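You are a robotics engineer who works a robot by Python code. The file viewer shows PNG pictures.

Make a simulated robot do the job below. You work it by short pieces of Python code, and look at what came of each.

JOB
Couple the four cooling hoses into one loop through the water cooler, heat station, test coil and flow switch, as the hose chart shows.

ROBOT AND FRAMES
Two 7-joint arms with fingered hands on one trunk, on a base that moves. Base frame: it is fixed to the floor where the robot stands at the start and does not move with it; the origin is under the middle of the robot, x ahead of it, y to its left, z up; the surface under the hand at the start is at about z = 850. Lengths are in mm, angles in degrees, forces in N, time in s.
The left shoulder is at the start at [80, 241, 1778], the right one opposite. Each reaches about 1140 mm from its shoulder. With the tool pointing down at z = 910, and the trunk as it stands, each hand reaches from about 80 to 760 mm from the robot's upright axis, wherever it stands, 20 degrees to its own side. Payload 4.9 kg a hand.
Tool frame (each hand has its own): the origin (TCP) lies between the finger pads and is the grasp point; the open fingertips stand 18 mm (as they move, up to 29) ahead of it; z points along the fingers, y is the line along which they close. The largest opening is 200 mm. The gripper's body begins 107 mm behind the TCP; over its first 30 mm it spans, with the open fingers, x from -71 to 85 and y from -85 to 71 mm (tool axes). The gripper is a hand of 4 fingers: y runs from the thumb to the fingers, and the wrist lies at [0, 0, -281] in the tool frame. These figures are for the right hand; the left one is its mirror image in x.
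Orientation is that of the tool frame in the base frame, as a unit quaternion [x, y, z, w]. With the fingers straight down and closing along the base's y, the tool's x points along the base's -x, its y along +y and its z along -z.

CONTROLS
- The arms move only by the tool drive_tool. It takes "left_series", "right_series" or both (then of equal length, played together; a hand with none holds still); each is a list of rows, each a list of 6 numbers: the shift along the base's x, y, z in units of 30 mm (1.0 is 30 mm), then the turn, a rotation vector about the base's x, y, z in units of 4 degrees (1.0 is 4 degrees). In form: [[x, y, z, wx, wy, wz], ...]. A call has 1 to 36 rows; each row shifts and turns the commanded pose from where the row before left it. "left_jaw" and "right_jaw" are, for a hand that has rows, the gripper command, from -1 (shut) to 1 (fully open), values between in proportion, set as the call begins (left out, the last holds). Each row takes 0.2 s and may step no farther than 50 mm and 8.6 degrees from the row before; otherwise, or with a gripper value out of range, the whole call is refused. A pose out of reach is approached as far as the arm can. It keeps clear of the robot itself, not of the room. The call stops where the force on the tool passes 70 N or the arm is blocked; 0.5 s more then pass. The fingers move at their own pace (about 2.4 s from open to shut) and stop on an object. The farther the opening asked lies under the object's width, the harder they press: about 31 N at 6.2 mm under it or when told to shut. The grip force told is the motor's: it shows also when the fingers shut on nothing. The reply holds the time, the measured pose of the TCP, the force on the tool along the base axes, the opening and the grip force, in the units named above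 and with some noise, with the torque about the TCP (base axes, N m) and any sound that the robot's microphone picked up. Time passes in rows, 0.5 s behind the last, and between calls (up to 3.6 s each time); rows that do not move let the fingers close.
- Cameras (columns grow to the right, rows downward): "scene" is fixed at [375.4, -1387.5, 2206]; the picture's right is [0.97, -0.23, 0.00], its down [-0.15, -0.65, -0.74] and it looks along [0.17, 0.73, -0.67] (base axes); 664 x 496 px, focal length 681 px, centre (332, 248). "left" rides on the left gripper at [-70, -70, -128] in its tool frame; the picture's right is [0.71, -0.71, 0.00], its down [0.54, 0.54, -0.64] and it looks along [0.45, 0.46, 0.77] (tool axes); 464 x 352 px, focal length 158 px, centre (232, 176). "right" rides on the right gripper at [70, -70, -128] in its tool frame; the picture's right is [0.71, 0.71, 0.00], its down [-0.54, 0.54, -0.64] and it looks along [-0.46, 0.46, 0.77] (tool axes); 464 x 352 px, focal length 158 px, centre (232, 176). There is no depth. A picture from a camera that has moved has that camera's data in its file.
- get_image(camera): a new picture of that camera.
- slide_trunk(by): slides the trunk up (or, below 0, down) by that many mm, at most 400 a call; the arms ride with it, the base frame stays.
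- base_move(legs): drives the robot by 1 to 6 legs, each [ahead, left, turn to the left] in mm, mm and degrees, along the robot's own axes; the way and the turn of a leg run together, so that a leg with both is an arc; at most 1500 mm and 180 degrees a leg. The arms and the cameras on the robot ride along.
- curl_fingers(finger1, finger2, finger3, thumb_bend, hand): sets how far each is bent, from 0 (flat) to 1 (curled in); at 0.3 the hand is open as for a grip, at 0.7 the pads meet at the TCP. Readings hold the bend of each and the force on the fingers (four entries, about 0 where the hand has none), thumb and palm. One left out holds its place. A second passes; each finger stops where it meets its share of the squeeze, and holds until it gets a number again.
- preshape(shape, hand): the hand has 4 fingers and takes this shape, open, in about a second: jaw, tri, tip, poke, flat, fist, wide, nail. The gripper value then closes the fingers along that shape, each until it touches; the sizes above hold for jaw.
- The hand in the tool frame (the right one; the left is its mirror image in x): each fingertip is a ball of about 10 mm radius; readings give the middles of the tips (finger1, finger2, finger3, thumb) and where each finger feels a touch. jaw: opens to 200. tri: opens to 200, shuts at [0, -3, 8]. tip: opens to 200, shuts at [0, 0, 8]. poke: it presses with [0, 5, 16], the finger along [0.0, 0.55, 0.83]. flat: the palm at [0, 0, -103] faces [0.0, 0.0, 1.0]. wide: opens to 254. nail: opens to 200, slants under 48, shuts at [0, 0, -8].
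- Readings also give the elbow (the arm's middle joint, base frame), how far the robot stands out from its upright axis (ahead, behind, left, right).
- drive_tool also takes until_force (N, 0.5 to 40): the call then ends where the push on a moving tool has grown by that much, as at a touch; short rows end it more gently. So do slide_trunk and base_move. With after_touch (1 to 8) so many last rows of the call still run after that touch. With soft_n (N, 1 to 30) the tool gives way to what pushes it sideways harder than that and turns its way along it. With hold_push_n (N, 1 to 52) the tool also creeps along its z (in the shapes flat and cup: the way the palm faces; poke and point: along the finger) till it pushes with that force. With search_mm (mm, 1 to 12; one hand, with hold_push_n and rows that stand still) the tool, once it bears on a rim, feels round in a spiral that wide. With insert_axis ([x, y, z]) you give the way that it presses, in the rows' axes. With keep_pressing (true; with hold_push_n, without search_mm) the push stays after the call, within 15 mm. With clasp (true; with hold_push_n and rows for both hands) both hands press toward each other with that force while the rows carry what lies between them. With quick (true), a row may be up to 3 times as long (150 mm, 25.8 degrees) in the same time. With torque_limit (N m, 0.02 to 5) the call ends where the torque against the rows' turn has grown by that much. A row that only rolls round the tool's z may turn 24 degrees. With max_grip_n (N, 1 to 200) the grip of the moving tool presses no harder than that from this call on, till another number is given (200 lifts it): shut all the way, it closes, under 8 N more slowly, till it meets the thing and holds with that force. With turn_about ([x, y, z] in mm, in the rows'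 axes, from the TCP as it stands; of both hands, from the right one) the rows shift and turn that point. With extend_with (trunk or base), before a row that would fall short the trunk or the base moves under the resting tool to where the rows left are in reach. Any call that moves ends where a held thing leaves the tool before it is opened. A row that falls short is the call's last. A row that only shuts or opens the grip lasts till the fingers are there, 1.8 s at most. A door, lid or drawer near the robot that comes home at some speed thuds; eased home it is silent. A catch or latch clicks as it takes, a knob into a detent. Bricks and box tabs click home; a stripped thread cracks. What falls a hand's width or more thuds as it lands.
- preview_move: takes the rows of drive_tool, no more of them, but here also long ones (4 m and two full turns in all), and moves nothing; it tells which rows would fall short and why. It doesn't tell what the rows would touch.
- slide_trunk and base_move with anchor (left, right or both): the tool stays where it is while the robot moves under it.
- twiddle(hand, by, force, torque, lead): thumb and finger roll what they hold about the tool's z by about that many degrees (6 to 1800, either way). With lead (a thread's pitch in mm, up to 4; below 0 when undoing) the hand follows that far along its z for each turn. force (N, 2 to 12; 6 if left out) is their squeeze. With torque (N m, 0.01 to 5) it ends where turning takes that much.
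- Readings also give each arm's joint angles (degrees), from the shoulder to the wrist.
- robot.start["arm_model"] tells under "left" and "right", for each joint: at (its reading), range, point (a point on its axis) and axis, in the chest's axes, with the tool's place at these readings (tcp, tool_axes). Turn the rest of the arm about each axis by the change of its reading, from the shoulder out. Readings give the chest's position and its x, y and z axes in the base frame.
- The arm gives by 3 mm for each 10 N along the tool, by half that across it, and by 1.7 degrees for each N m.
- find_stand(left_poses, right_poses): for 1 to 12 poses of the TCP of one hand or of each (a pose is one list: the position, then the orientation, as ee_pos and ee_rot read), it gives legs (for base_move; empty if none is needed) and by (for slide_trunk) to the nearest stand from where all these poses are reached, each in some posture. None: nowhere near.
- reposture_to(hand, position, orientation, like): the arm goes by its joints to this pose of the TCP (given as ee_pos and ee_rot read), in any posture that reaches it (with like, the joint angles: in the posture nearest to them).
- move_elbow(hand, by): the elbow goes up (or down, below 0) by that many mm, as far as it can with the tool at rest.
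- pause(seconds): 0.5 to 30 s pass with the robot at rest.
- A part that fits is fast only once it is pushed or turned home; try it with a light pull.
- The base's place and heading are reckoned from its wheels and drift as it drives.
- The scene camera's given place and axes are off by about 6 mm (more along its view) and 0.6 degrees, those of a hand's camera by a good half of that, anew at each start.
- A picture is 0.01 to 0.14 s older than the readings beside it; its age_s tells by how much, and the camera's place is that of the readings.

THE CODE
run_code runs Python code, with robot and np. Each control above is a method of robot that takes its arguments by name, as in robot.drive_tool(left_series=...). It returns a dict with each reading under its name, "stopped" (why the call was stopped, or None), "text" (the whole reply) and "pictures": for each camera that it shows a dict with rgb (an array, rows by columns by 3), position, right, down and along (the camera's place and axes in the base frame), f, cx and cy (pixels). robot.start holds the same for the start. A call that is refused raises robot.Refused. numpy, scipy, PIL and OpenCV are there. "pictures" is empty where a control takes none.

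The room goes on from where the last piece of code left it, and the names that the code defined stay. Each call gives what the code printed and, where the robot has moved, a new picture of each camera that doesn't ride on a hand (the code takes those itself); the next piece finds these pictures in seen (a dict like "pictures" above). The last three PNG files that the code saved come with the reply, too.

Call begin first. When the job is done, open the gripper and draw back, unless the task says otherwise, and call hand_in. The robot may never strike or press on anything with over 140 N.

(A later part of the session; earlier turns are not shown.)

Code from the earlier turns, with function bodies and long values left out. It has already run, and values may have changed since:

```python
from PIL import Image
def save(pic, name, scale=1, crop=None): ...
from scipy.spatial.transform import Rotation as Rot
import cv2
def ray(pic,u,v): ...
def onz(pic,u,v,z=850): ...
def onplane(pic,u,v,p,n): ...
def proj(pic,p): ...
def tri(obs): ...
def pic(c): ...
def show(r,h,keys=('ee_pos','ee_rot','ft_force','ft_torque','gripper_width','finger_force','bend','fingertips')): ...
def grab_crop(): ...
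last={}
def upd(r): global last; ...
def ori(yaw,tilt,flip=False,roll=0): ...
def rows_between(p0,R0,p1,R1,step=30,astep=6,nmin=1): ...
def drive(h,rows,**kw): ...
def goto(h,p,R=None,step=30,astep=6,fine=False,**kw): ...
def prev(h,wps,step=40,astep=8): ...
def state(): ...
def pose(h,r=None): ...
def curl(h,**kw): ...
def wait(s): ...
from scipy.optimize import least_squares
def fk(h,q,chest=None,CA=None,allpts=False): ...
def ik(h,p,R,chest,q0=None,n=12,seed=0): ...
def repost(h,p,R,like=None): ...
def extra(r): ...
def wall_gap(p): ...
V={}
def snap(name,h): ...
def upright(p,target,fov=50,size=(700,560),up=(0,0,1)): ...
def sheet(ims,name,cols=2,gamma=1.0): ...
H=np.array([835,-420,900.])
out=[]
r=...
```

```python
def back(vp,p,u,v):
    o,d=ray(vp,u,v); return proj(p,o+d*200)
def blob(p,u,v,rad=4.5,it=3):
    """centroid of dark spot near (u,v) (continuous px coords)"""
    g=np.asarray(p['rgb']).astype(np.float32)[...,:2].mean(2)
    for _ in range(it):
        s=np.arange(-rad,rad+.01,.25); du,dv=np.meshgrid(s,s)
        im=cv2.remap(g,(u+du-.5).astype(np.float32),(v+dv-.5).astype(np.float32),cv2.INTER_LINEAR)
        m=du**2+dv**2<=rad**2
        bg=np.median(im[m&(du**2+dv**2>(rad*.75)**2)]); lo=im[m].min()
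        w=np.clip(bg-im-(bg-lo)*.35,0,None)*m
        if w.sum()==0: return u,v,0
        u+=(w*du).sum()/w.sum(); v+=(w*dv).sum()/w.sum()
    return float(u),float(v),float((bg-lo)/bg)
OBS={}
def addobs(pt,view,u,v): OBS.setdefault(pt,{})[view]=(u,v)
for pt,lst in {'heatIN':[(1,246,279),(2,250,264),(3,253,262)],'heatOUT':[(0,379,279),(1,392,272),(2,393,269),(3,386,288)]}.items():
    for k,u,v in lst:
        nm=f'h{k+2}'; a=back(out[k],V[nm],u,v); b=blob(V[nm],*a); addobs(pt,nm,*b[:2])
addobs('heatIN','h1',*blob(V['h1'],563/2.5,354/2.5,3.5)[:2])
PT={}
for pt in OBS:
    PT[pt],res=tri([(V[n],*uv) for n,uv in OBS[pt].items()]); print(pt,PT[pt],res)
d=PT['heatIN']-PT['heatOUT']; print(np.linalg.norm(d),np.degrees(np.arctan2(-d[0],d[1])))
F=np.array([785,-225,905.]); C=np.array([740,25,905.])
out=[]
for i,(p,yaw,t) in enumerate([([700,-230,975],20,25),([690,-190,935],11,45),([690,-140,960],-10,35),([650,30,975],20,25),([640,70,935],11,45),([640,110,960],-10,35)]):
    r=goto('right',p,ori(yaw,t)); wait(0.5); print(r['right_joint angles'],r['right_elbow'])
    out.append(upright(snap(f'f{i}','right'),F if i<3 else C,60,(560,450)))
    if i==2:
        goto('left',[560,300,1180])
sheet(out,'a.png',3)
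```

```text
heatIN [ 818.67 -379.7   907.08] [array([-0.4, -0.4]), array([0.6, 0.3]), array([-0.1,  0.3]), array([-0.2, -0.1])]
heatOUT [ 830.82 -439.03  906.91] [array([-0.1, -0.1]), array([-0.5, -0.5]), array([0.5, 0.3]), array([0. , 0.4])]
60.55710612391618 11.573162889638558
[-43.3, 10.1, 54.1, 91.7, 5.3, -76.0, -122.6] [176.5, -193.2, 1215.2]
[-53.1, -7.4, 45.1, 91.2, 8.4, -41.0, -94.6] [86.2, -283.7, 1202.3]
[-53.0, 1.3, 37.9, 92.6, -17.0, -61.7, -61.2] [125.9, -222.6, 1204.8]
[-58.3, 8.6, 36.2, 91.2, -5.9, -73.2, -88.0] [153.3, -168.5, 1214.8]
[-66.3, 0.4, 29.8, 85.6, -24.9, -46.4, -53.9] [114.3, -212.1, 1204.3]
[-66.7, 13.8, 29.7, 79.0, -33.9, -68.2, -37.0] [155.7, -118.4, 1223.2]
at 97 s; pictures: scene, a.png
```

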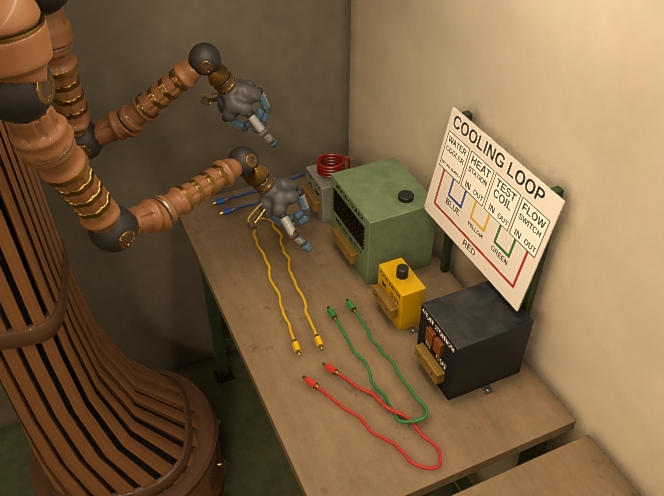

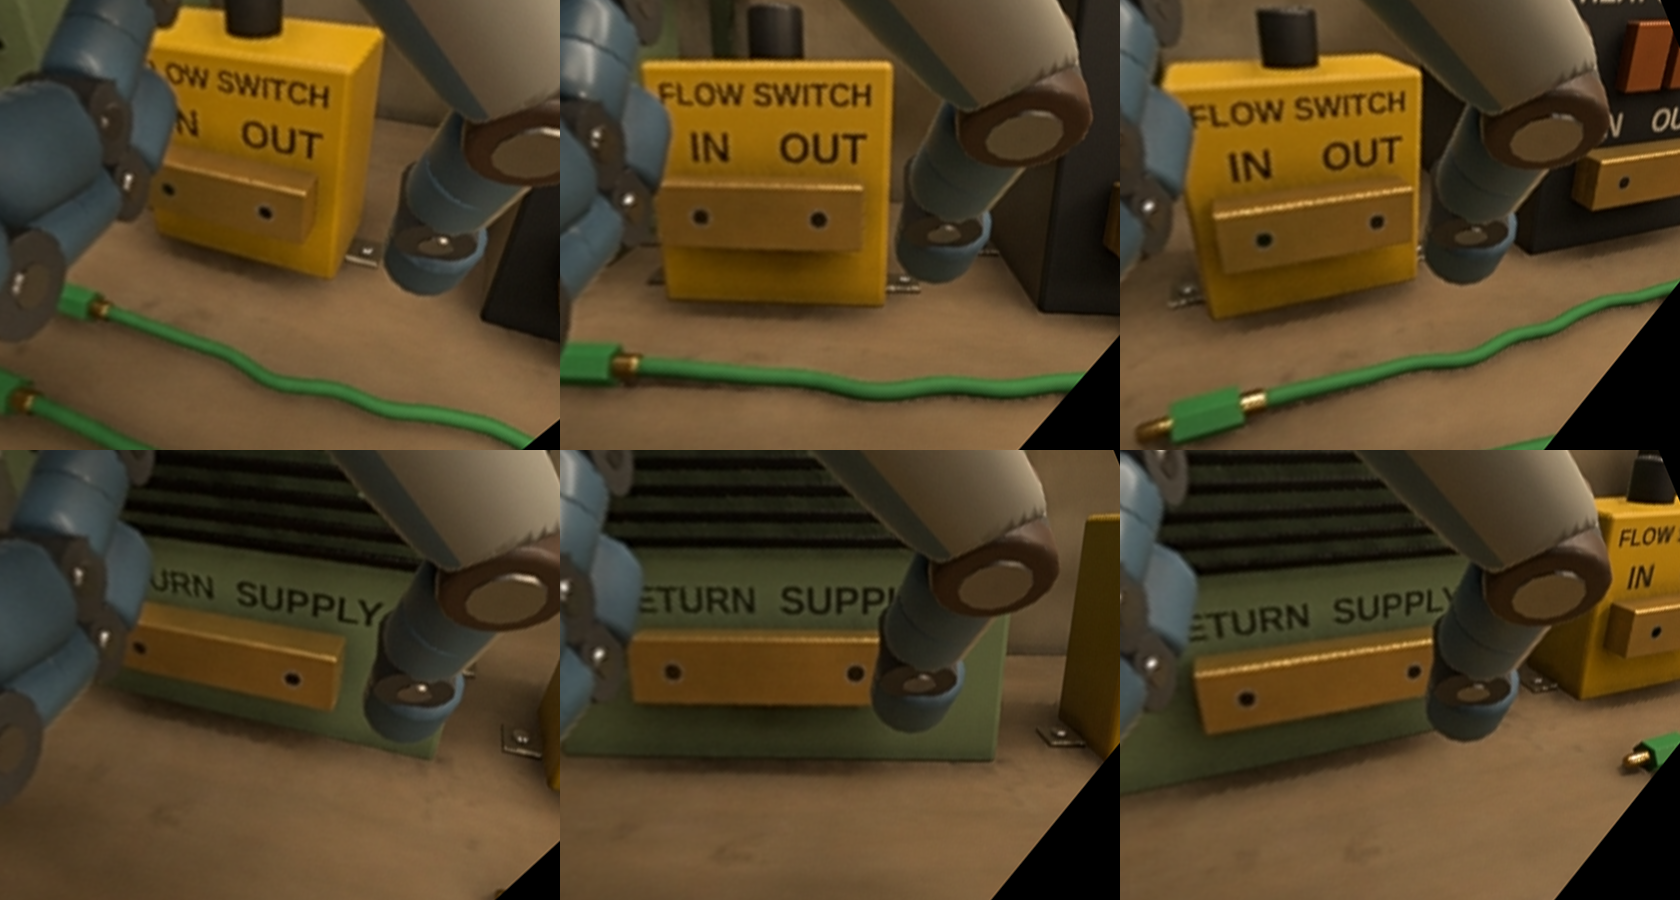

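```python
for pt,lst in {'flowIN':[(0,168,189),(1,140,216),(2,144,240),(5,536,182)],'flowOUT':[(0,265,212),(1,258,219),(2,257,221)],'coolRET':[(3,139,198),(4,112,222),(5,127,248)],'coolSUP':[(3,292,228),(4,295,223),(5,294,222)],'heatIN':[(2,504,182)]}.items():
    for k,u,v in lst:
        nm=f'f{k}'; a=back(out[k],V[nm],u,v); b=blob(V[nm],*a,rad=4); addobs(pt,nm,*b[:2])
for pt in OBS:
    PT[pt],res=tri([(V[n],*uv) for n,uv in OBS[pt].items()]); print(pt,PT[pt],res)
goto('right',[620,-300,1060],ori(11,30))
def lgoto(p,R=None,chunk=70,**kw):
    """left arm move in short chunks with the wall gap of the elbow checked"""
    p0,R0=pose('left'); R=R0 if R is None else R; p=np.array(p,float)
    w=(R*R0.inv()).as_rotvec()
    n=max(1,int(np.ceil(np.linalg.norm(p-p0)/chunk)),int(np.ceil(np.degrees(np.linalg.norm(w))/15)))
    for i in range(1,n+1):
        r=goto('left',p0+(p-p0)*i/n,Rot.from_rotvec(w*i/n)*R0,**kw)
        if r['stopped']: return r
        if wall_gap(r['left_elbow'])<110: raise RuntimeError('elbow near wall %s'%r['left_elbow'])
    return r
curl('left',finger2=0.4,thumb_bend=0.4)
K=np.array([690,290,905.]); C=np.array([735,30,905.])
out=[]
for i,(p,yaw,t) in enumerate([([600,280,990],0,22),([590,240,940],11,45),([600,200,965],30,35),([650,30,985],0,22),([640,-10,940],11,45),([640,-50,965],30,35)]):
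    r=lgoto(p,ori(yaw,t,True)); wait(0.5); print(r['left_joint angles'],r['left_elbow'],round(wall_gap(r['left_elbow'])))
    out.append(upright(snap(f'k{i}','left'),K if i<3 else C,60,(560,450)))
sheet(out,'a.png',3,0.8)
```

```text
heatIN [ 818.7  -379.68  907.03] [array([-0.4, -0.4]), array([0.6, 0.3]), array([-0.1,  0.3]), array([-0.1, -0.1]), array([-0.1,  0. ])]
heatOUT [ 830.82 -439.03  906.91] [array([-0.1, -0.1]), array([-0.5, -0.5]), array([0.5, 0.3]), array([0. , 0.4])]
flowIN [ 774.31 -154.31  906.89] [array([ 0.5, -0.1]), array([-0.1,  0.3]), array([-0.5, -0.6]), array([0.7, 0.9])]
flowOUT [ 789.04 -212.74  905.54] [array([0., 0.]), array([-0.1,  0. ]), array([ 0.1, -0. ])]
coolRET [720.51 105.24 906.79] [array([-0.2,  0.1]), array([0.2, 0.2]), array([-0. , -0.3])]
coolSUP [738.92  16.87 906.44] [array([-0.1,  0.3]), array([ 0., -0.]), array([-0. , -0.2])]
[-54.1, -9.1, 52.6, 107.7, 6.0, -79.9, -86.4] [81.2, 298.6, 1207.7] 135
Traceback (most recent call last):
  File "code15", line 22, in <module>
    r=lgoto(p,ori(yaw,t,True)); wait(0.5); print(r['left_joint angles'],r['left_elbow'],round(wall_gap(r['left_elbow'])))
  File "code15", line 16, in lgoto
    if wall_gap(r['left_elbow'])<110: raise RuntimeError('elbow near wall %s'%r['left_elbow'])
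                                      ^^^^^^^^^^^^^^^^^^^^^^^^^^^^^^^^^^^^^^^^^^^^^^^^^^^^^^^^
RuntimeError: elbow near wall [36.4, 339.9, 1216.8]
at 107 s; pictures: scene
```

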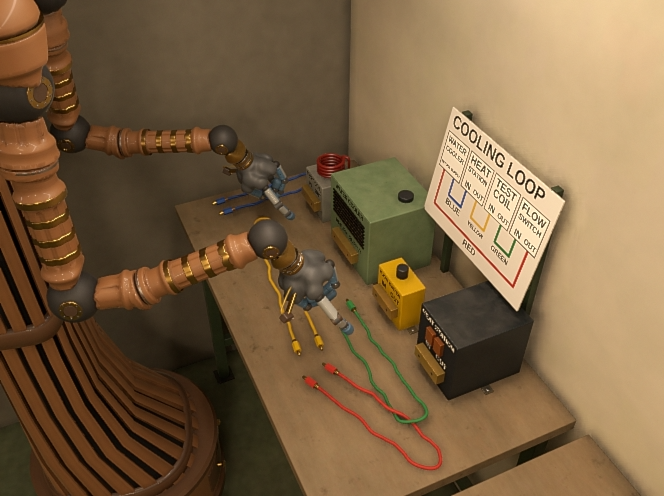

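```python
r=upd(robot.slide_trunk(by=90)); print(r['stopped'],r['left_ee_pos'],r['left_elbow'],extra(r))
r=upd(robot.base_move(legs=[[0,-130,0],[0,0,11]])); print(r['text'])
wait(1); print(wall_gap(last['left_elbow']))
```

```text
None [594.8, 259.1, 1055.2] [37.5, 342.9, 1308.8] ['stops so far: 1']
t: 110.8
left_ee_pos: [534.8, 236.9, 1054.6]
left_ee_rot: [0.949, 0.135, 0.283, -0.045]
left_ft_force: [0.2, 0.2, -0.1]
left_ft_torque: [-0.01, -0.02, -0.02]
left_gripper_width: 95.1
left_finger_force: 0.1
left_shape: fingers
left_bend: [1.0, 0.4, 0.84, 0.41]
left_finger forces: [0.0, 0.0, 0.0, 0.0, 0.0, 0.2]
left_fingertips: [[25.1, -0.7, -58.5], [0.4, 85.4, 7.9], [-15.1, 0.3, -21.0], [-0.3, -85.1, 7.8]]
left_joint angles: [-53.9, -18.1, 40.5, 107.4, -1.6, -62.4, -66.4]
left_elbow: [-31.3, 216.7, 1306.3]
right_ee_pos: [666.3, -305.8, 1150.7]
right_ee_rot: [-0.181, 0.949, 0.05, 0.255]
right_ft_force: [0.9, 0.4, -0.5]
right_ft_torque: [0.0, 0.03, -0.01]
right_gripper_width: 79.3
right_finger_force: 0.1
right_shape: fingers
right_bend: [0.88, 0.4, 1.0, 0.41]
right_finger forces: [0.0, 0.0, 0.0, 0.0, 0.0, 0.1]
right_fingertips: [[-17.6, -0.3, -30.1], [1.0, 83.6, 7.9], [26.1, 0.8, -61.1], [0.0, -85.2, 7.8]]
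right_joint angles: [-53.3, -9.3, 58.7, 114.4, 15.2, -79.8, -102.5]
right_elbow: [135.1, -413.3, 1296.6]
trunk travel left (down, up): [-760.0, 80.0]
robot x, y, heading: [0.9, -128.4, 10.9]
stands out: [657.0, 300.0, 419.0, 416.0]
chest position: [2.9, -129.0, 1741.6]
chest axes: [[0.9821, 0.1886, -0.0022], [-0.1886, 0.9821, 0.0], [0.0021, 0.0004, 1.0]]
stops so far: 1
195.567726
at 112 s; pictures: scene
```

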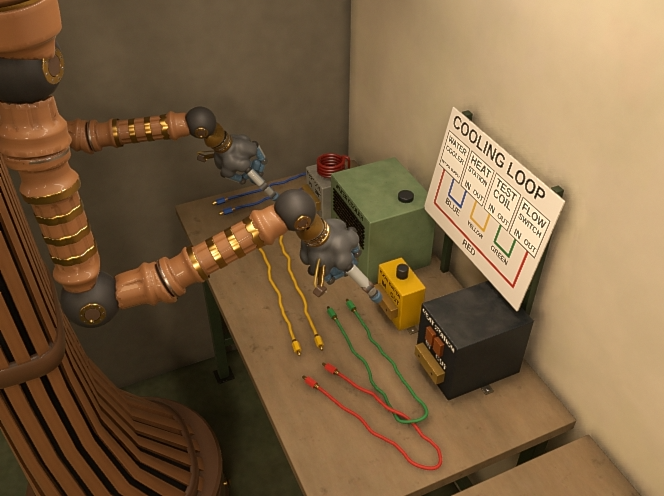

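```python
r=upd(robot.slide_trunk(by=-50)); print(r['stopped'],r['chest position'],extra(r))
OLD=set(V.keys())
out=[]
for i,(p,yaw,t) in enumerate([([600,280,990],0,22),([590,240,940],11,45),([600,200,965],30,35),([650,50,985],0,22),([640,10,940],11,45),([640,-30,965],30,35)]):
    r=lgoto(p,ori(yaw,t,True)); wait(0.5); print(r['left_joint angles'],r['left_elbow'],round(wall_gap(r['left_elbow'])))
    out.append(upright(snap(f'm{i}','left'),K if i<3 else [730,60,906],60,(560,450)))
sheet(out,'a.png',3,0.8)
```

```text
None [3.5, -129.1, 1693.7] ['stops so far: 1']
[-47.3, 6.9, 61.1, 92.6, 3.2, -75.7, -115.8] [114.1, 106.7, 1246.6] 330
  goto err [ 0.8 -2.1 -3. ] 0.2 ["left joints allow a turn about the tool's z of: [160.0, -270.0]", 'stops so far: 1']
[-51.6, -13.9, 40.2, 90.6, -3.8, -35.9, -71.9] [-5.4, 191.8, 1247.5] 222
[-47.8, -4.6, 33.5, 93.0, -19.0, -60.8, -50.5] [48.4, 140.2, 1241.3] 284
  goto err [ 1.5  -3.37  0.03] 0.4 ["left joints allow a turn about the tool's z of: [90.0, -250.0]", 'stops so far: 1']
  goto err [-1.4  3.2 -0.4] 0.3 ["left joints allow a turn about the tool's z of: [80.0, -360.0]", 'stops so far: 1']
[-45.7, 8.3, 31.3, 87.6, -5.4, -72.7, -86.6] [129.2, 81.6, 1254.9] 357
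[-54.6, -1.1, 23.4, 82.2, -30.9, -45.1, -43.1] [65.2, 113.8, 1244.8] 313
[-59.0, 9.5, 26.1, 78.8, -33.8, -67.4, -30.2] [121.7, 51.8, 1256.7] 385
at 130 s; pictures: scene, a.png
```

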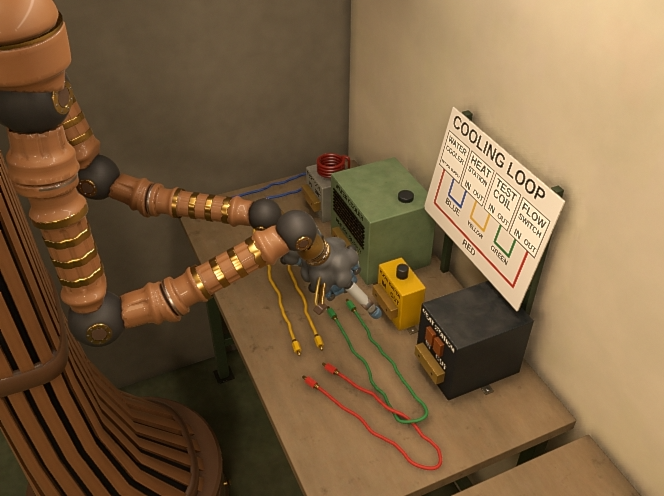

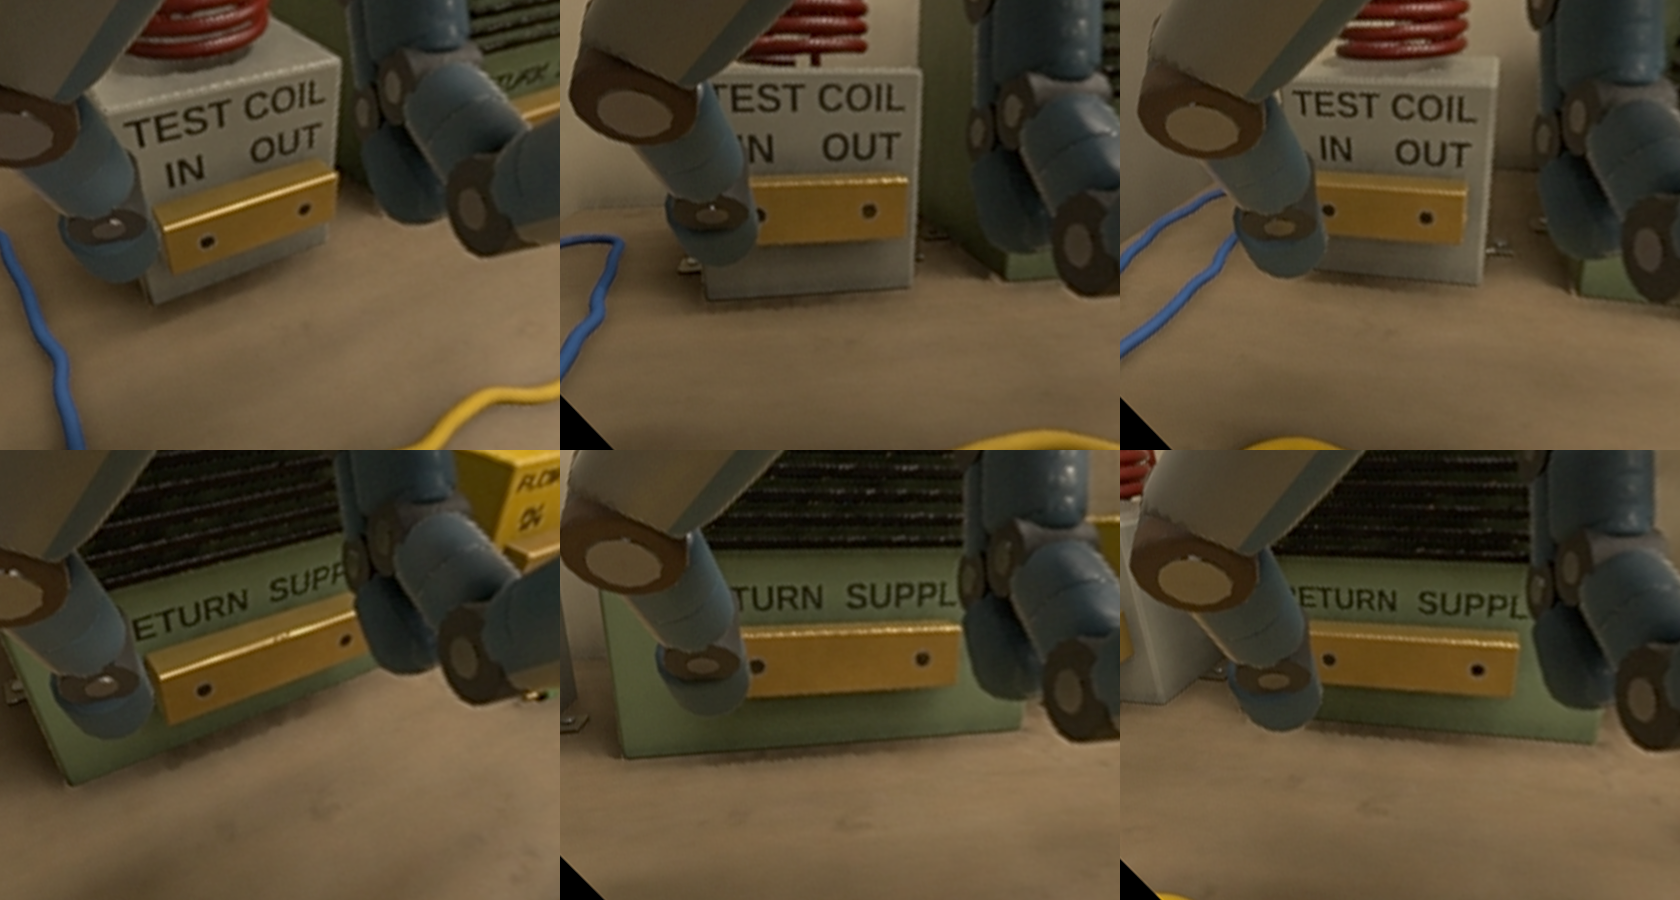

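```python
for pt,lst in {'coilIN':[(0,207,242),(2,208,210)],'coilOUT':[(0,304,209),(1,309,211),(2,306,218)],'coolRET':[(3,204,240),(5,209,210)],'coolSUP':[(3,346,190),(4,362,209),(5,357,220)]}.items():
    for k,u,v in lst:
        nm=f'm{k}'; a=back(out[k],V[nm],u,v); b=blob(V[nm],*a,rad=4); addobs(pt,nm,*b[:2])
for pt in ('coilIN','coilOUT','coolRET','coolSUP'):
    q,res=tri([(V[n],*uv) for n,uv in OBS[pt].items() if n not in OLD]); print(pt,q,res)
    if pt.startswith('coil'): PT[pt]=q
goto('right',[640,-400,1080],ori(11,30))
for i,(p,R) in enumerate([([600,-60,1000],ori(50,20,True)),([600,20,1000],ori(-30,10,True)),([560,100,1000],ori(11,25,True,25)),([560,100,1000],ori(11,25,True,-25)),([580,200,1010],ori(60,5,True)),([580,260,1000],ori(-20,30,True)),([540,250,1100],ori(11,30,True))]):
    r=lgoto(p,R); wait(0.5); print(r['left_joint angles'],round(wall_gap(r['left_elbow']))); snap(f'n{i}','left')
for i,(p,R) in enumerate([([720,-420,980],ori(11,30)),([700,-380,1000],ori(-35,15)),([720,-400,1000],ori(45,10)),([690,-330,990],ori(11,25,False,25)),([680,-250,990],ori(11,25,False,-25)),([690,-170,950],ori(11,40)),([650,-100,1000],ori(-40,10)),([650,-140,1000],ori(45,20)),([630,20,980],ori(0,30))]):
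    r=goto('right',p,R); wait(0.5); print(r['right_joint angles'],r['right_elbow']); snap(f'p{i}','right')
```

```text
coilIN [681.15 332.82 910.77] [array([0., 0.]), array([ 0., -0.])]
coilOUT [691.35 274.57 911.99] [array([-0.1,  0.3]), array([-0.1, -0.4]), array([0.2, 0.1])]
coolRET [723.84 102.88 911.47] [array([-0.1, -0.2]), array([-0. ,  0.2])]
coolSUP [740.53  16.39 911.97] [array([-0.1, -0.1]), array([ 0.2, -0.1]), array([-0.2,  0.2])]
[-60.1, 15.1, 29.0, 82.0, -25.9, -88.1, -19.9] 423
[-45.1, 10.5, 30.7, 89.4, -0.5, -89.6, -116.6] 367
[-53.3, -0.3, 23.3, 94.6, -32.8, -83.7, -64.7] 318
[-44.0, -10.5, 35.4, 102.1, 26.3, -64.6, -79.3] 248
[-36.4, 12.5, 38.1, 89.9, -11.4, -96.0, -43.8] 357
[-26.8, -0.9, 39.7, 96.6, 21.7, -74.1, -135.9] 287
[-32.9, -10.0, 32.8, 118.0, 4.5, -79.3, -87.6] 256
[-45.3, 4.5, 72.6, 90.9, 10.7, -65.6, -120.6] [179.4, -335.3, 1248.7]
[-50.0, 19.5, 76.6, 91.1, -23.5, -81.0, -71.4] [236.2, -234.4, 1271.6]
[-22.3, 20.8, 56.6, 83.3, -7.8, -90.9, -158.0] [292.3, -284.3, 1280.3]
[-45.8, 12.6, 82.2, 89.1, 21.6, -84.0, -122.0] [215.2, -291.0, 1257.5]
[-76.1, 0.1, 63.4, 92.6, -29.0, -72.9, -79.6] [162.5, -337.8, 1246.1]
[-78.1, -10.1, 57.2, 89.9, -9.6, -47.7, -61.8] [157.6, -406.3, 1247.5]
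[-65.5, 23.4, 64.8, 83.9, -28.8, -87.3, -38.5] [206.0, -169.9, 1286.7]
[-58.7, 4.5, 55.7, 95.6, 6.7, -80.8, -121.9] [177.3, -312.5, 1248.2]
[-76.8, 11.7, 50.9, 83.6, -28.2, -67.3, -49.3] [159.3, -236.5, 1260.1]
at 193 s; pictures: scene
```

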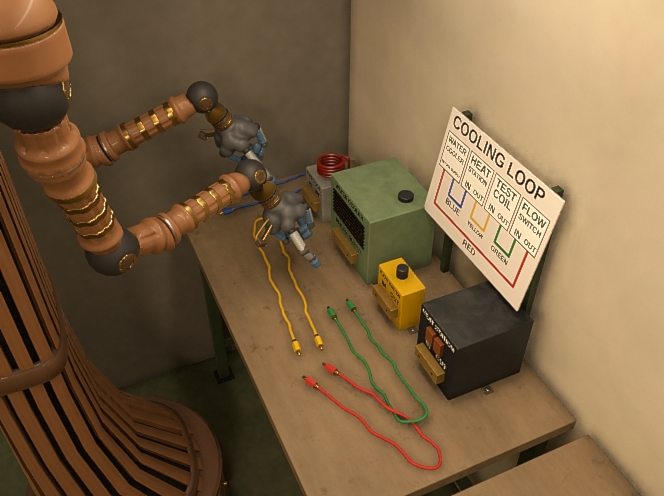

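```python
def brass_ok(p,u,v,rad):
    a=np.linspace(0,2*np.pi,16,endpoint=False)
    im=np.asarray(p['rgb']).astype(np.float32)
    c=cv2.remap(im,(u+rad*np.cos(a)-.5)[None].astype(np.float32),(v+rad*np.sin(a)-.5)[None].astype(np.float32),cv2.INTER_LINEAR)[0]
    return np.mean((c[:,0]>c[:,2]*1.8)&(c[:,0]>c[:,1]*1.05)&(c[:,0]>35))
NRM=np.array([np.cos(np.radians(11.3)),np.sin(np.radians(11.3)),0])
def findhole(p,X,srch=4):
    q=X-np.array(p['position']); z=q@np.array(p['along'])
    if z<40: return None
    if (q@NRM)/np.linalg.norm(q)<0.35: return None
    u,v=proj(p,X)
    if not(8<u<2*p['cx']-8 and 8<v<2*p['cy']-8): return None
    sc=p['f']/z
    g=np.asarray(p['rgb']).astype(np.float32)[...,:2].mean(2)
    s=max(.7,2.6*sc); dog=cv2.GaussianBlur(g,(0,0),s*.7)/(cv2.GaussianBlur(g,(0,0),s*1.8)+1)
    u0,v0=int(u),int(v); w=dog[v0-srch:v0+srch+1,u0-srch:u0+srch+1]; j,i=np.unravel_index(w.argmin(),w.shape)
    u,v,c=blob(p,u0-srch+i+.5,v0-srch+j+.5,rad=max(2.5,7.5*sc))
    if c<0.35 or brass_ok(p,u,v,max(2.5,7.5*sc))<0.94: return None
    return u,v
tiles=[];cand=[]
for nm,p in V.items():
    for pt,X in PT.items():
        if nm in OLD and (p['h']=='left' or pt.startswith('coil')): continue
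        X=X.copy(); X[2]=907 if p['h']=='right' else 911.5
        if np.linalg.norm(X-p['position'])>480: continue
        f=findhole(p,X)
        if f is None: continue
        u,v=f; M=np.array([[1/4,0,u-.5-12],[0,1/4,v-.5-12]])
        t=cv2.warpAffine(np.asarray(p['rgb']),M,(96,96),flags=cv2.INTER_CUBIC|cv2.WARP_INVERSE_MAP).copy()
        cv2.circle(t,(48,48),1,(0,255,255),-1); cv2.putText(t,str(len(cand)),(2,12),0,.45,(255,255,255),1)
        tiles.append(t); cand.append((pt,nm,u,v))
sheet(tiles,'a.png',13,0.8); print(len(cand))
```

```text
74
at 193 s; pictures: a.png
```

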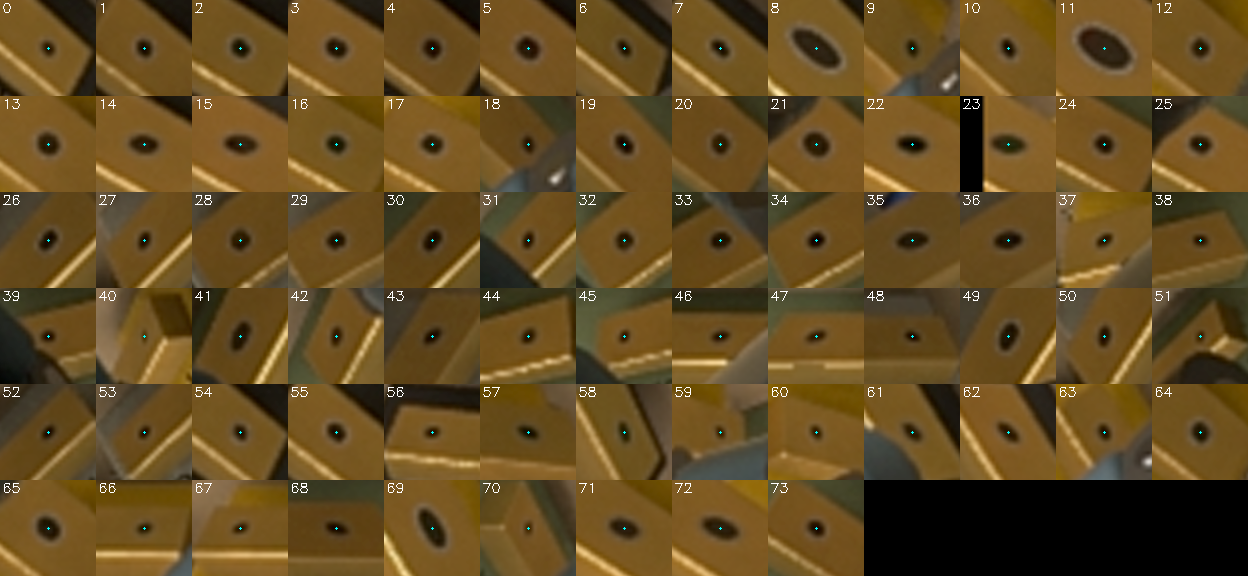

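```python
names=list(PT.keys())
def corr(p,c):
    A=np.c_[p['right'],p['down'],p['along']]; q=dict(p)
    q['position']=np.array(p['position'],float)+A@c[:3]; B=A@Rot.from_rotvec(np.radians(c[3:6])).as_matrix()
    q['right'],q['down'],q['along']=B[:,0],B[:,1],B[:,2]; return q
def resid(x,full=False):
    X=x[:24].reshape(8,3); cc={'right':x[24:30],'left':x[30:36]}; T=x[36:39]; out=[]
    for pt,nm,u,v in cand:
        Q=X[names.index(pt)]
        if nm in OLD: Q=Rot.from_euler('z',T[2],degrees=True).apply(Q)+np.r_[T[:2],0]
        out.append(proj(corr(V[nm],cc[V[nm]['h']]),Q)-[u,v])
    out=np.array(out)
    if full: return out
    return np.r_[out.ravel()/0.3,x[24:27]/2.5,x[27:30]/.35,x[30:33]/2.5,x[33:36]/.35,(X[:,2]-X[:,2].mean())/0.3]
x0=np.r_[np.array([PT[n] for n in names]).ravel(),np.zeros(15)]
o=least_squares(resid,x0,loss='soft_l1'); x=o.x
cov=np.linalg.inv(o.jac.T@o.jac); sd=np.sqrt(np.diag(cov))
HOLE={n:x[3*i:3*i+3].copy() for i,n in enumerate(names)}; CAL={'right':x[24:30].copy(),'left':x[30:36].copy()}
for i,n in enumerate(names): print(n,HOLE[n],sd[3*i:3*i+3])
print(CAL,sd[24:36],x[36:]); rr=resid(x,True); print('rms',np.sqrt((rr**2).mean()),np.abs(rr).max())
Xs=np.array([HOLE[n] for n in names]); cf=np.polyfit(Xs[:,1],Xs[:,0],1); print(np.degrees(np.arctan(-cf[0])),Xs[:,0]-np.polyval(cf,Xs[:,1]))
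for a,b in [('heatIN','heatOUT'),('flowIN','flowOUT'),('coolRET','coolSUP'),('coilIN','coilOUT')]:
    d=HOLE[a]-HOLE[b]; print(a,np.linalg.norm(d),np.degrees(np.arctan2(-d[0],d[1])))
```

```text
heatIN [ 821.4  -382.41  909.29] [0.54 0.4  0.6 ]
heatOUT [ 832.53 -441.03  909.29] [0.74 0.44 0.58]
flowIN [ 776.14 -156.62  909.38] [0.41 0.42 0.58]
flowOUT [ 788.06 -215.31  909.41] [0.39 0.41 0.57]
coolRET [723.6  102.88 909.45] [0.51 0.43 0.6 ]
coolSUP [740.96  15.   909.44] [0.55 0.45 0.6 ]
coilIN [678.75 333.35 909.46] [0.64 0.62 0.62]
coilOUT [690.   274.58 909.46] [0.56 0.61 0.59]
{'right': array([-3.98,  1.26,  3.  , -0.02,  0.07, -0.16]), 'left': array([-2.82, -1.53, -2.93,  0.1 ,  0.16,  0.3 ])} [0.66 0.9  0.51 0.15 0.1  0.06 0.85 1.   0.6  0.16 0.12 0.08] [ 0.46 -1.28  0.21]
rms 0.4261837155117918 1.3241546098376773
11.287678651587633 [ 0.35 -0.21  0.16  0.36 -0.58 -0.76  0.57  0.09]
heatIN 59.66010325171753 10.753335258120318
flowIN 59.89328012998696 11.476934500828655
coolRET 89.58192477374591 11.177588027368357
coilIN 59.832964345581 10.836894060859782
at 193 s; pictures: none, as the robot has not moved
```

```python
YAW=11.29
NRM=np.array([np.cos(np.radians(YAW)),np.sin(np.radians(YAW)),0]); LFT=np.array([-NRM[1],NRM[0],0]); UP=np.array([0,0,1.])
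def T2B(u,w,z): return NRM*u+LFT*w+UP*z
def B2T(p): p=np.array(p,float); return np.array([p@NRM,p@LFT,p[2]])
U0=np.mean([B2T(v)[0] for v in HOLE.values()])
for n in HOLE: t=B2T(HOLE[n]); HOLE[n]=T2B(U0,t[1],909.4); print(n,B2T(HOLE[n]))
def snap(name,h):
    p=pic(h)
    if h in CAL: p=corr(p,CAL[h])
    if h!='scene': p['tcp']=np.array(last[h+'_ee_pos']); p['rot']=Rot.from_quat(last[h+'_ee_rot'])
    p['h']=h; V[name]=p; return p
def ortho(p,c,ex,ey,half=(50,40),res=7,grid=10):
    """image of plane through c; ex to the right, ey up"""
    W,Hh=int(2*half[0]*res),int(2*half[1]*res)
    a,b=np.meshgrid((np.arange(W)+.5)/res-half[0],half[1]-(np.arange(Hh)+.5)/res)
    Q=np.array(c,float)-np.array(p['position'])+a[...,None]*np.array(ex)+b[...,None]*np.array(ey)
    z=Q@np.array(p['along']); z=np.where(z>1,z,np.nan)
    mu=p['cx']+p['f']*(Q@np.array(p['right']))/z-.5; mv=p['cy']+p['f']*(Q@np.array(p['down']))/z-.5
    im=cv2.remap(np.asarray(p['rgb']).astype(np.uint8),np.nan_to_num(mu,nan=-9).astype(np.float32),np.nan_to_num(mv,nan=-9).astype(np.float32),cv2.INTER_CUBIC)
    im=np.clip((im/255.)**0.75*255,0,255).astype(np.uint8)
    if grid:
        for i in range(-int(half[0]//grid),int(half[0]//grid)+1):
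            for j in range(-int(half[1]//grid),int(half[1]//grid)+1):
                cv2.circle(im,(int((i*grid+half[0])*res),int((half[1]-j*grid)*res)),3 if i==j==0 else 1,(255,255,255) if (i and j) else (0,255,255),-1)
    return im
def dirv(yaw): return np.array([np.cos(np.radians(yaw)),np.sin(np.radians(yaw)),0])
r=goto('right',[690,-60,940],ori(11,15)); wait(.5); a=snap('g0','right')
r=goto('right',[700,-140,915],ori(-20,25)); wait(.5); b=snap('g1','right')
r=goto('right',[690,-110,915],ori(30,10)); wait(.5); c=snap('g2','right')
sheet([ortho(p,[690,-150,858.5],dirv(105),dirv(195),(70,60),5) for p in (a,b,c)],'a.png',2)
save(c,'r.png',2.5)
```

```text
heatIN [ 730.3  -535.82  909.4 ]
heatOUT [ 730.3  -595.48  909.4 ]
flowIN [ 730.3  -305.54  909.4 ]
flowOUT [ 730.3  -365.43  909.4 ]
coolRET [730.3  -40.77 909.4 ]
coolSUP [ 730.3  -130.35  909.4 ]
coilIN [730.3  194.01 909.4 ]
coilOUT [730.3  134.18 909.4 ]
at 200 s; pictures: scene, a.png, r.png
```

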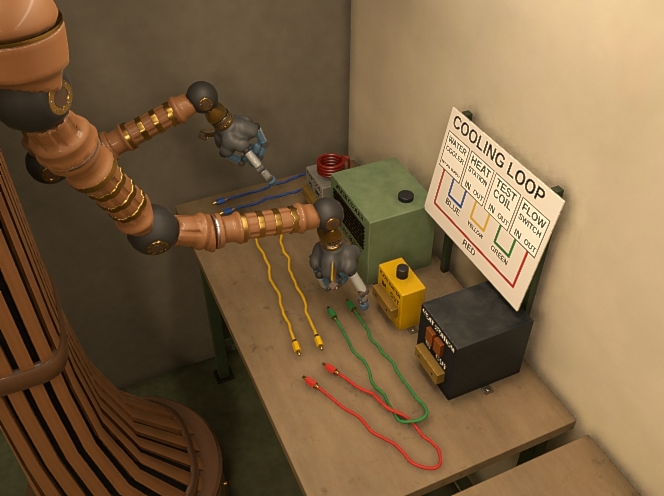

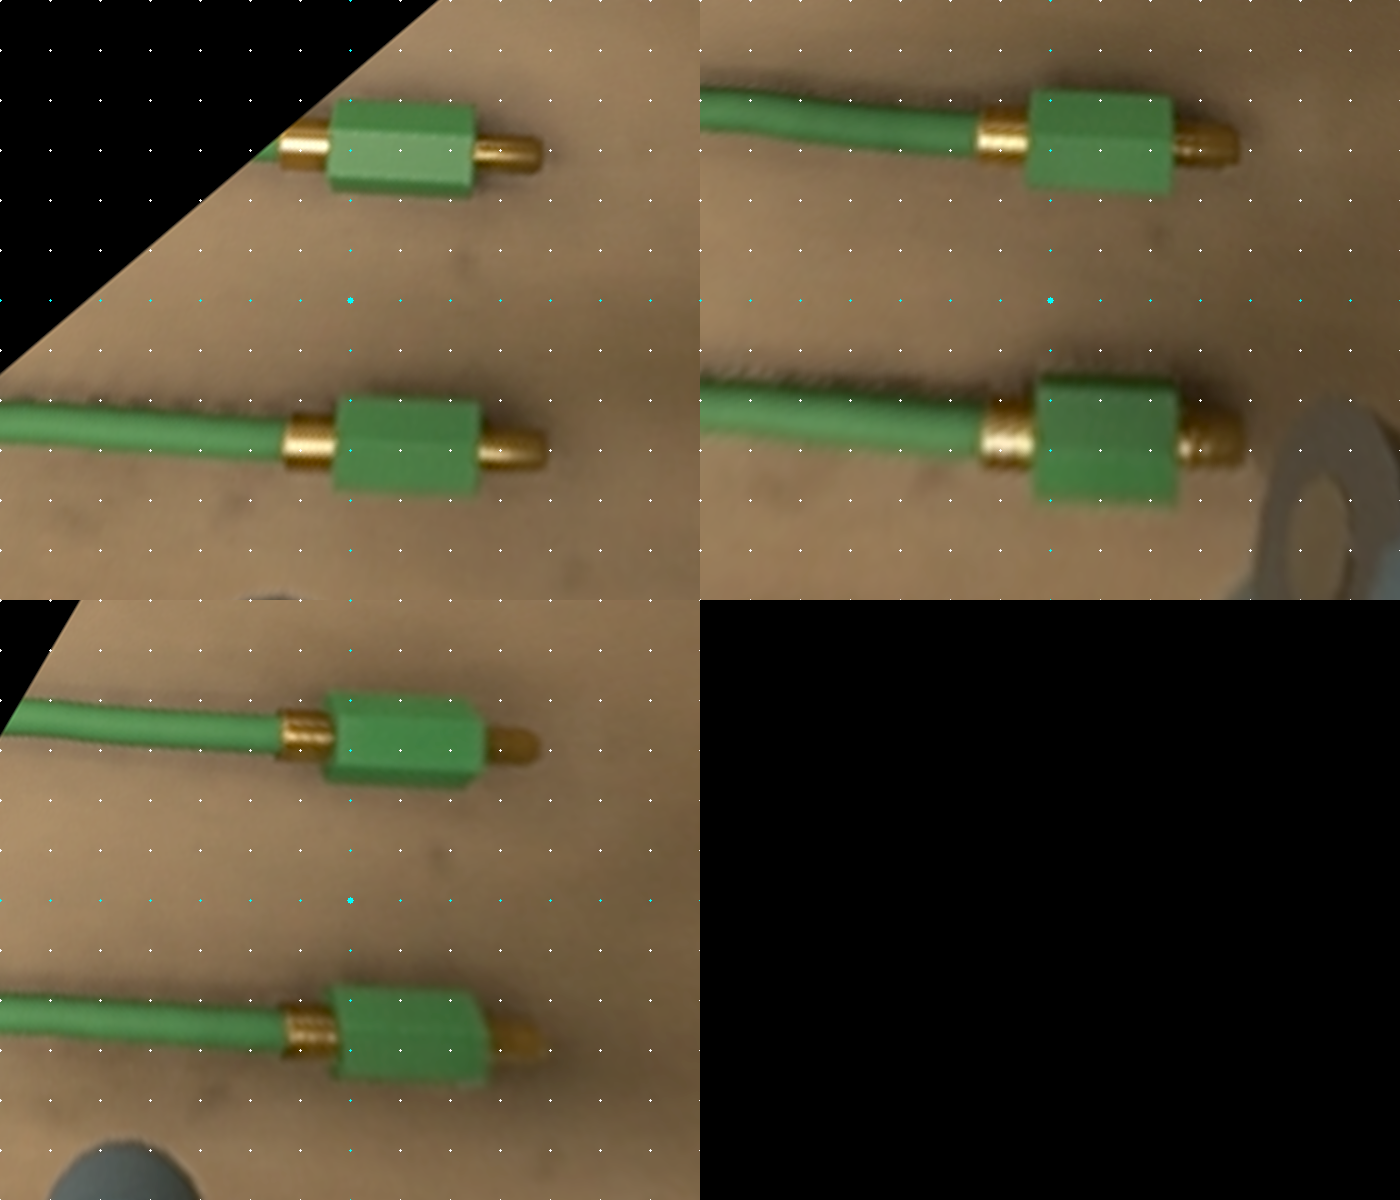

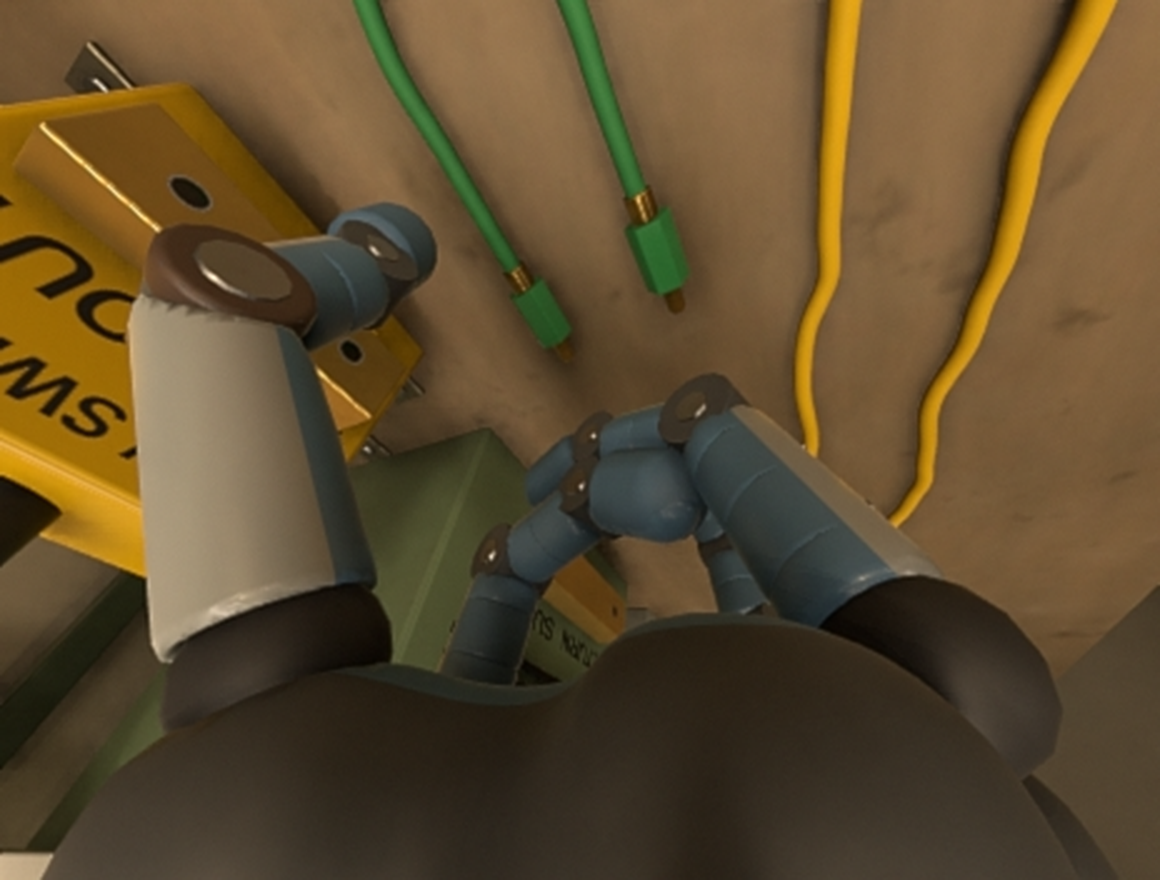

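```python
def tool_for(h,c,R,off=(0,0,8)):
    """TCP position so that the tool point off is at c"""
    return np.array(c,float)-R.apply(off)
g1=np.array([690,-150,858.5])+10.4*dirv(105)+30.3*dirv(195); g1yaw=102.7
print(g1,B2T(g1))
goto('right',[650,-130,980],ori(11,5))
curl('right',finger2=0.625,thumb_bend=0.625)
R=ori(g1yaw-180,0)
print(prev('right',[(g1+[0,0,100],R),(g1+[0,0,10],R),(g1+[0,0,90],R),(T2B(600,20,930),ori(-130,0)),(T2B(600,20,868),ori(-130,0))]))
r=goto('right',g1+[0,0,100],R); print(r['right_joint angles'],r['right_elbow'])
r=goto('right',g1+[0,0,45],R,fine=True); wait(.5); show(last,'right')
a=snap('g3','right'); save(a,'r.png',2)
sheet([ortho(a,g1,dirv(g1yaw),dirv(g1yaw+90),(50,40),6)],'a.png',1)
```

```text
[ 658.04 -147.8   858.5 ] [ 616.37 -273.76  858.5 ]
right hand would fall short: row 8 (row 8: the arm would meet the other arm; short by 54.0 mm and 0.0 degrees; the last pose is in reach with the trunk moved by -100.0 mm; with extend_with the robot looks for a place from which the rows are in reach)
right fingertips at the last pose, as now bent (base frame): [[572.0, 123.0, 899.0], [622.0, 105.0, 858.0], [600.0, 157.0, 930.0], [561.0, 156.0, 861.0]]
[-57.7, 29.4, 75.1, 77.2, -28.1, -86.0, -15.1] [242.2, -152.1, 1305.5]
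t 207.4 stopped None
   ee_pos [658.0, -147.5, 901.5]
   ee_rot [0.625, 0.781, 0.002, 0.002]
   ft_force [-1.0, 1.0, 0.8]
   ft_torque [0.02, 0.0, -0.01]
   gripper_width 31.9
   finger_force 0.1
   bend [0.88, 0.62, 1.0, 0.63]
   fingertips [[-17.6, -0.3, -30.1], [-0.3, 28.9, 7.8], [26.1, 0.8, -61.1], [0.8, -26.2, 5.0]]
at 207 s; pictures: scene, r.png, a.png
```

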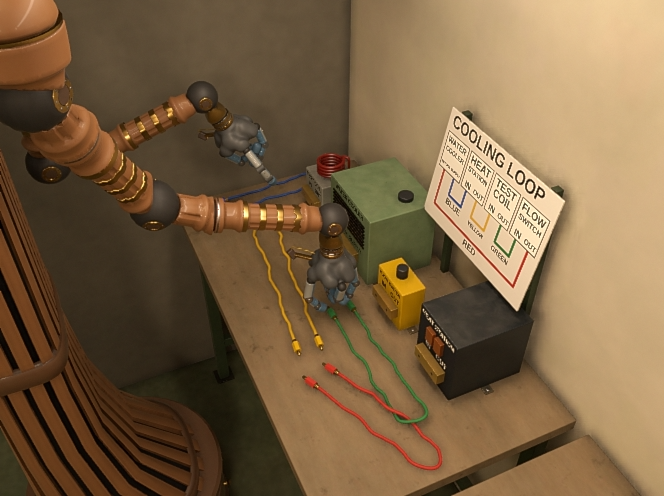

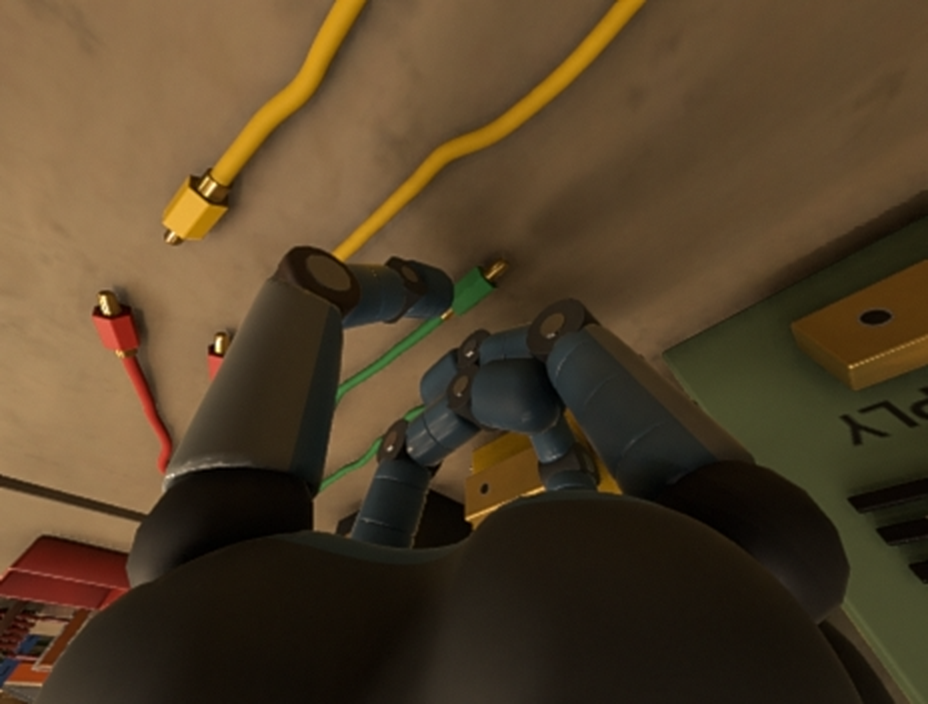

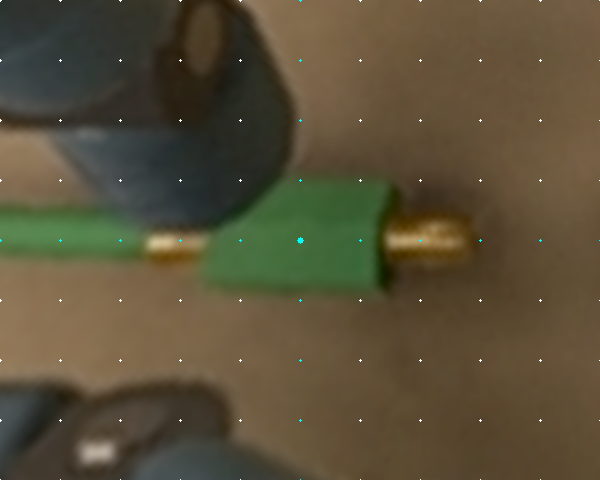

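```python
r=lgoto([520,340,1230],ori(20,25,True)); print(r['left_elbow'],wall_gap(r['left_elbow']))
goto('right',g1+[0,0,18],R,fine=True); show(last,'right')
r=drive('right',[[0,0,-1/30,0,0,0]]*16,until_force=3); show(r,'right'); print(extra(r),r['right_finger forces'])
```

```text
[107.7, 132.1, 1248.2] 303.68562600000007
t 211.9 stopped None
   ee_pos [658.0, -148.3, 876.9]
   ee_rot [0.623, 0.782, 0.0, 0.001]
   ft_force [0.2, -0.9, 0.0]
   ft_torque [0.02, 0.0, 0.0]
   gripper_width 31.9
   finger_force 0.0
   bend [0.88, 0.62, 1.0, 0.63]
   fingertips [[-17.6, -0.3, -30.1], [-0.3, 28.9, 7.8], [26.1, 0.8, -61.1], [0.8, -26.2, 5.0]]
STOPPED stopped in row 11 (right hand): the force on the tool changed by as much as was asked; the commanded pose now lies on the row's line, as far along as the tool got
t 214.6 stopped stopped in row 11 (right hand): the force on the tool changed by as much as was asked; the commanded pose now lies on the row's line, as far along as the tool got
   ee_pos [657.3, -150.1, 868.6]
   ee_rot [0.623, 0.782, 0.0, 0.002]
   ft_force [0.4, 0.6, 0.4]
   ft_torque [-0.04, 0.0, 0.0]
   gripper_width 31.9
   finger_force 0.4
   bend [0.88, 0.62, 1.0, 0.63]
   fingertips [[-17.6, -0.3, -30.1], [-0.7, 30.7, 8.4], [26.1, 0.8, -61.1], [0.8, -26.2, 5.0]]
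["right joints allow a turn about the tool's z of: [210.0, -170.0]", 'stops so far: 1', "stopped in row 11 (right hand): the force on the tool changed by as much as was asked; the commanded pose now lies on the row's line, as far along as the tool got"] [0.0, 0.0, 0.1, 0.1, 0.0, 0.1]
at 215 s; pictures: scene
```

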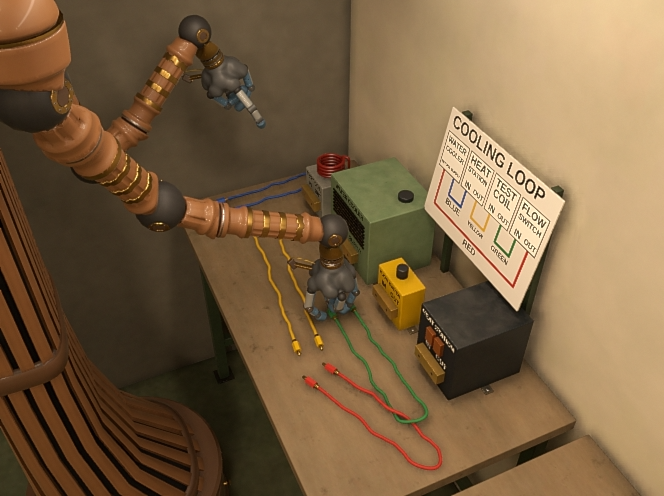

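```python
r=curl('right',finger2=0.74,thumb_bend=0.74); show(r,'right'); print(r['right_finger forces'],extra(r))
r=wait(1); show(r,'right'); print(r['right_finger forces'],extra(r))
a=snap('g4','right')
r=drive('right',[[0,0,8/30,0,0,0]]*6); show(r,'right'); print(r['right_finger forces'],extra(r))
b=snap('g5','right')
print([k for k in r if k.startswith('right')])
sheet([np.array(Image.fromarray(p['rgb']).crop((162,110,302,230)).resize((700,600),Image.BICUBIC)) for p in (a,b)],'a.png',2,0.75)
```

```text
t 215.9 stopped None
   ee_pos [657.1, -148.8, 875.0]
   ee_rot [0.623, 0.782, 0.002, 0.004]
   ft_force [-5.6, -0.8, 12.8]
   ft_torque [0.12, -0.21, 0.07]
   gripper_width 22.0
   finger_force 24.3
   bend [0.88, 0.61, 1.0, 0.79]
   fingertips [[-17.6, -0.3, -30.1], [-1.2, 27.5, 13.9], [26.1, 0.8, -61.1], [0.1, 1.3, 1.9]]
[0.0, 31.4, 0.1, 0.1, 17.7, 0.0] ['stops so far: 1']
t 216.9 stopped None
   ee_pos [658.2, -149.5, 873.7]
   ee_rot [0.623, 0.782, 0.003, 0.004]
   ft_force [-4.3, -1.7, 13.6]
   ft_torque [0.08, -0.29, -0.04]
   gripper_width 22.0
   finger_force 22.7
   bend [0.88, 0.62, 1.0, 0.77]
   fingertips [[-17.6, -0.3, -30.1], [-0.4, 25.9, 12.8], [26.1, 0.8, -61.1], [-1.1, 1.3, 2.1]]
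[0.0, 29.3, 0.1, 0.1, 16.2, 0.1] ['stops so far: 1']
t 218.6 stopped None
   ee_pos [656.3, -148.9, 916.7]
   ee_rot [0.623, 0.783, 0.0, 0.002]
   ft_force [-0.1, 0.6, -0.1]
   ft_torque [0.01, 0.03, 0.03]
   gripper_width 14.8
   finger_force 0.1
   bend [0.88, 0.63, 1.0, 0.77]
   fingertips [[-18.0, -0.6, -31.3], [-0.8, 20.1, 14.2], [26.1, 0.8, -61.1], [-0.1, 7.7, -7.2]]
[0.0, 0.0, 0.0, 0.0, 0.0, 0.0] ["right joints allow a turn about the tool's z of: [210.0, -170.0]", 'stops so far: 1']
['right_ee_pos', 'right_ee_rot', 'right_ft_force', 'right_ft_torque', 'right_gripper_width', 'right_finger_force', 'right_shape', 'right_bend', 'right_finger forces', 'right_fingertips', 'right_joint angles', 'right_elbow', "right joints allow a turn about the tool's z of"]
at 219 s; pictures: scene, a.png
```

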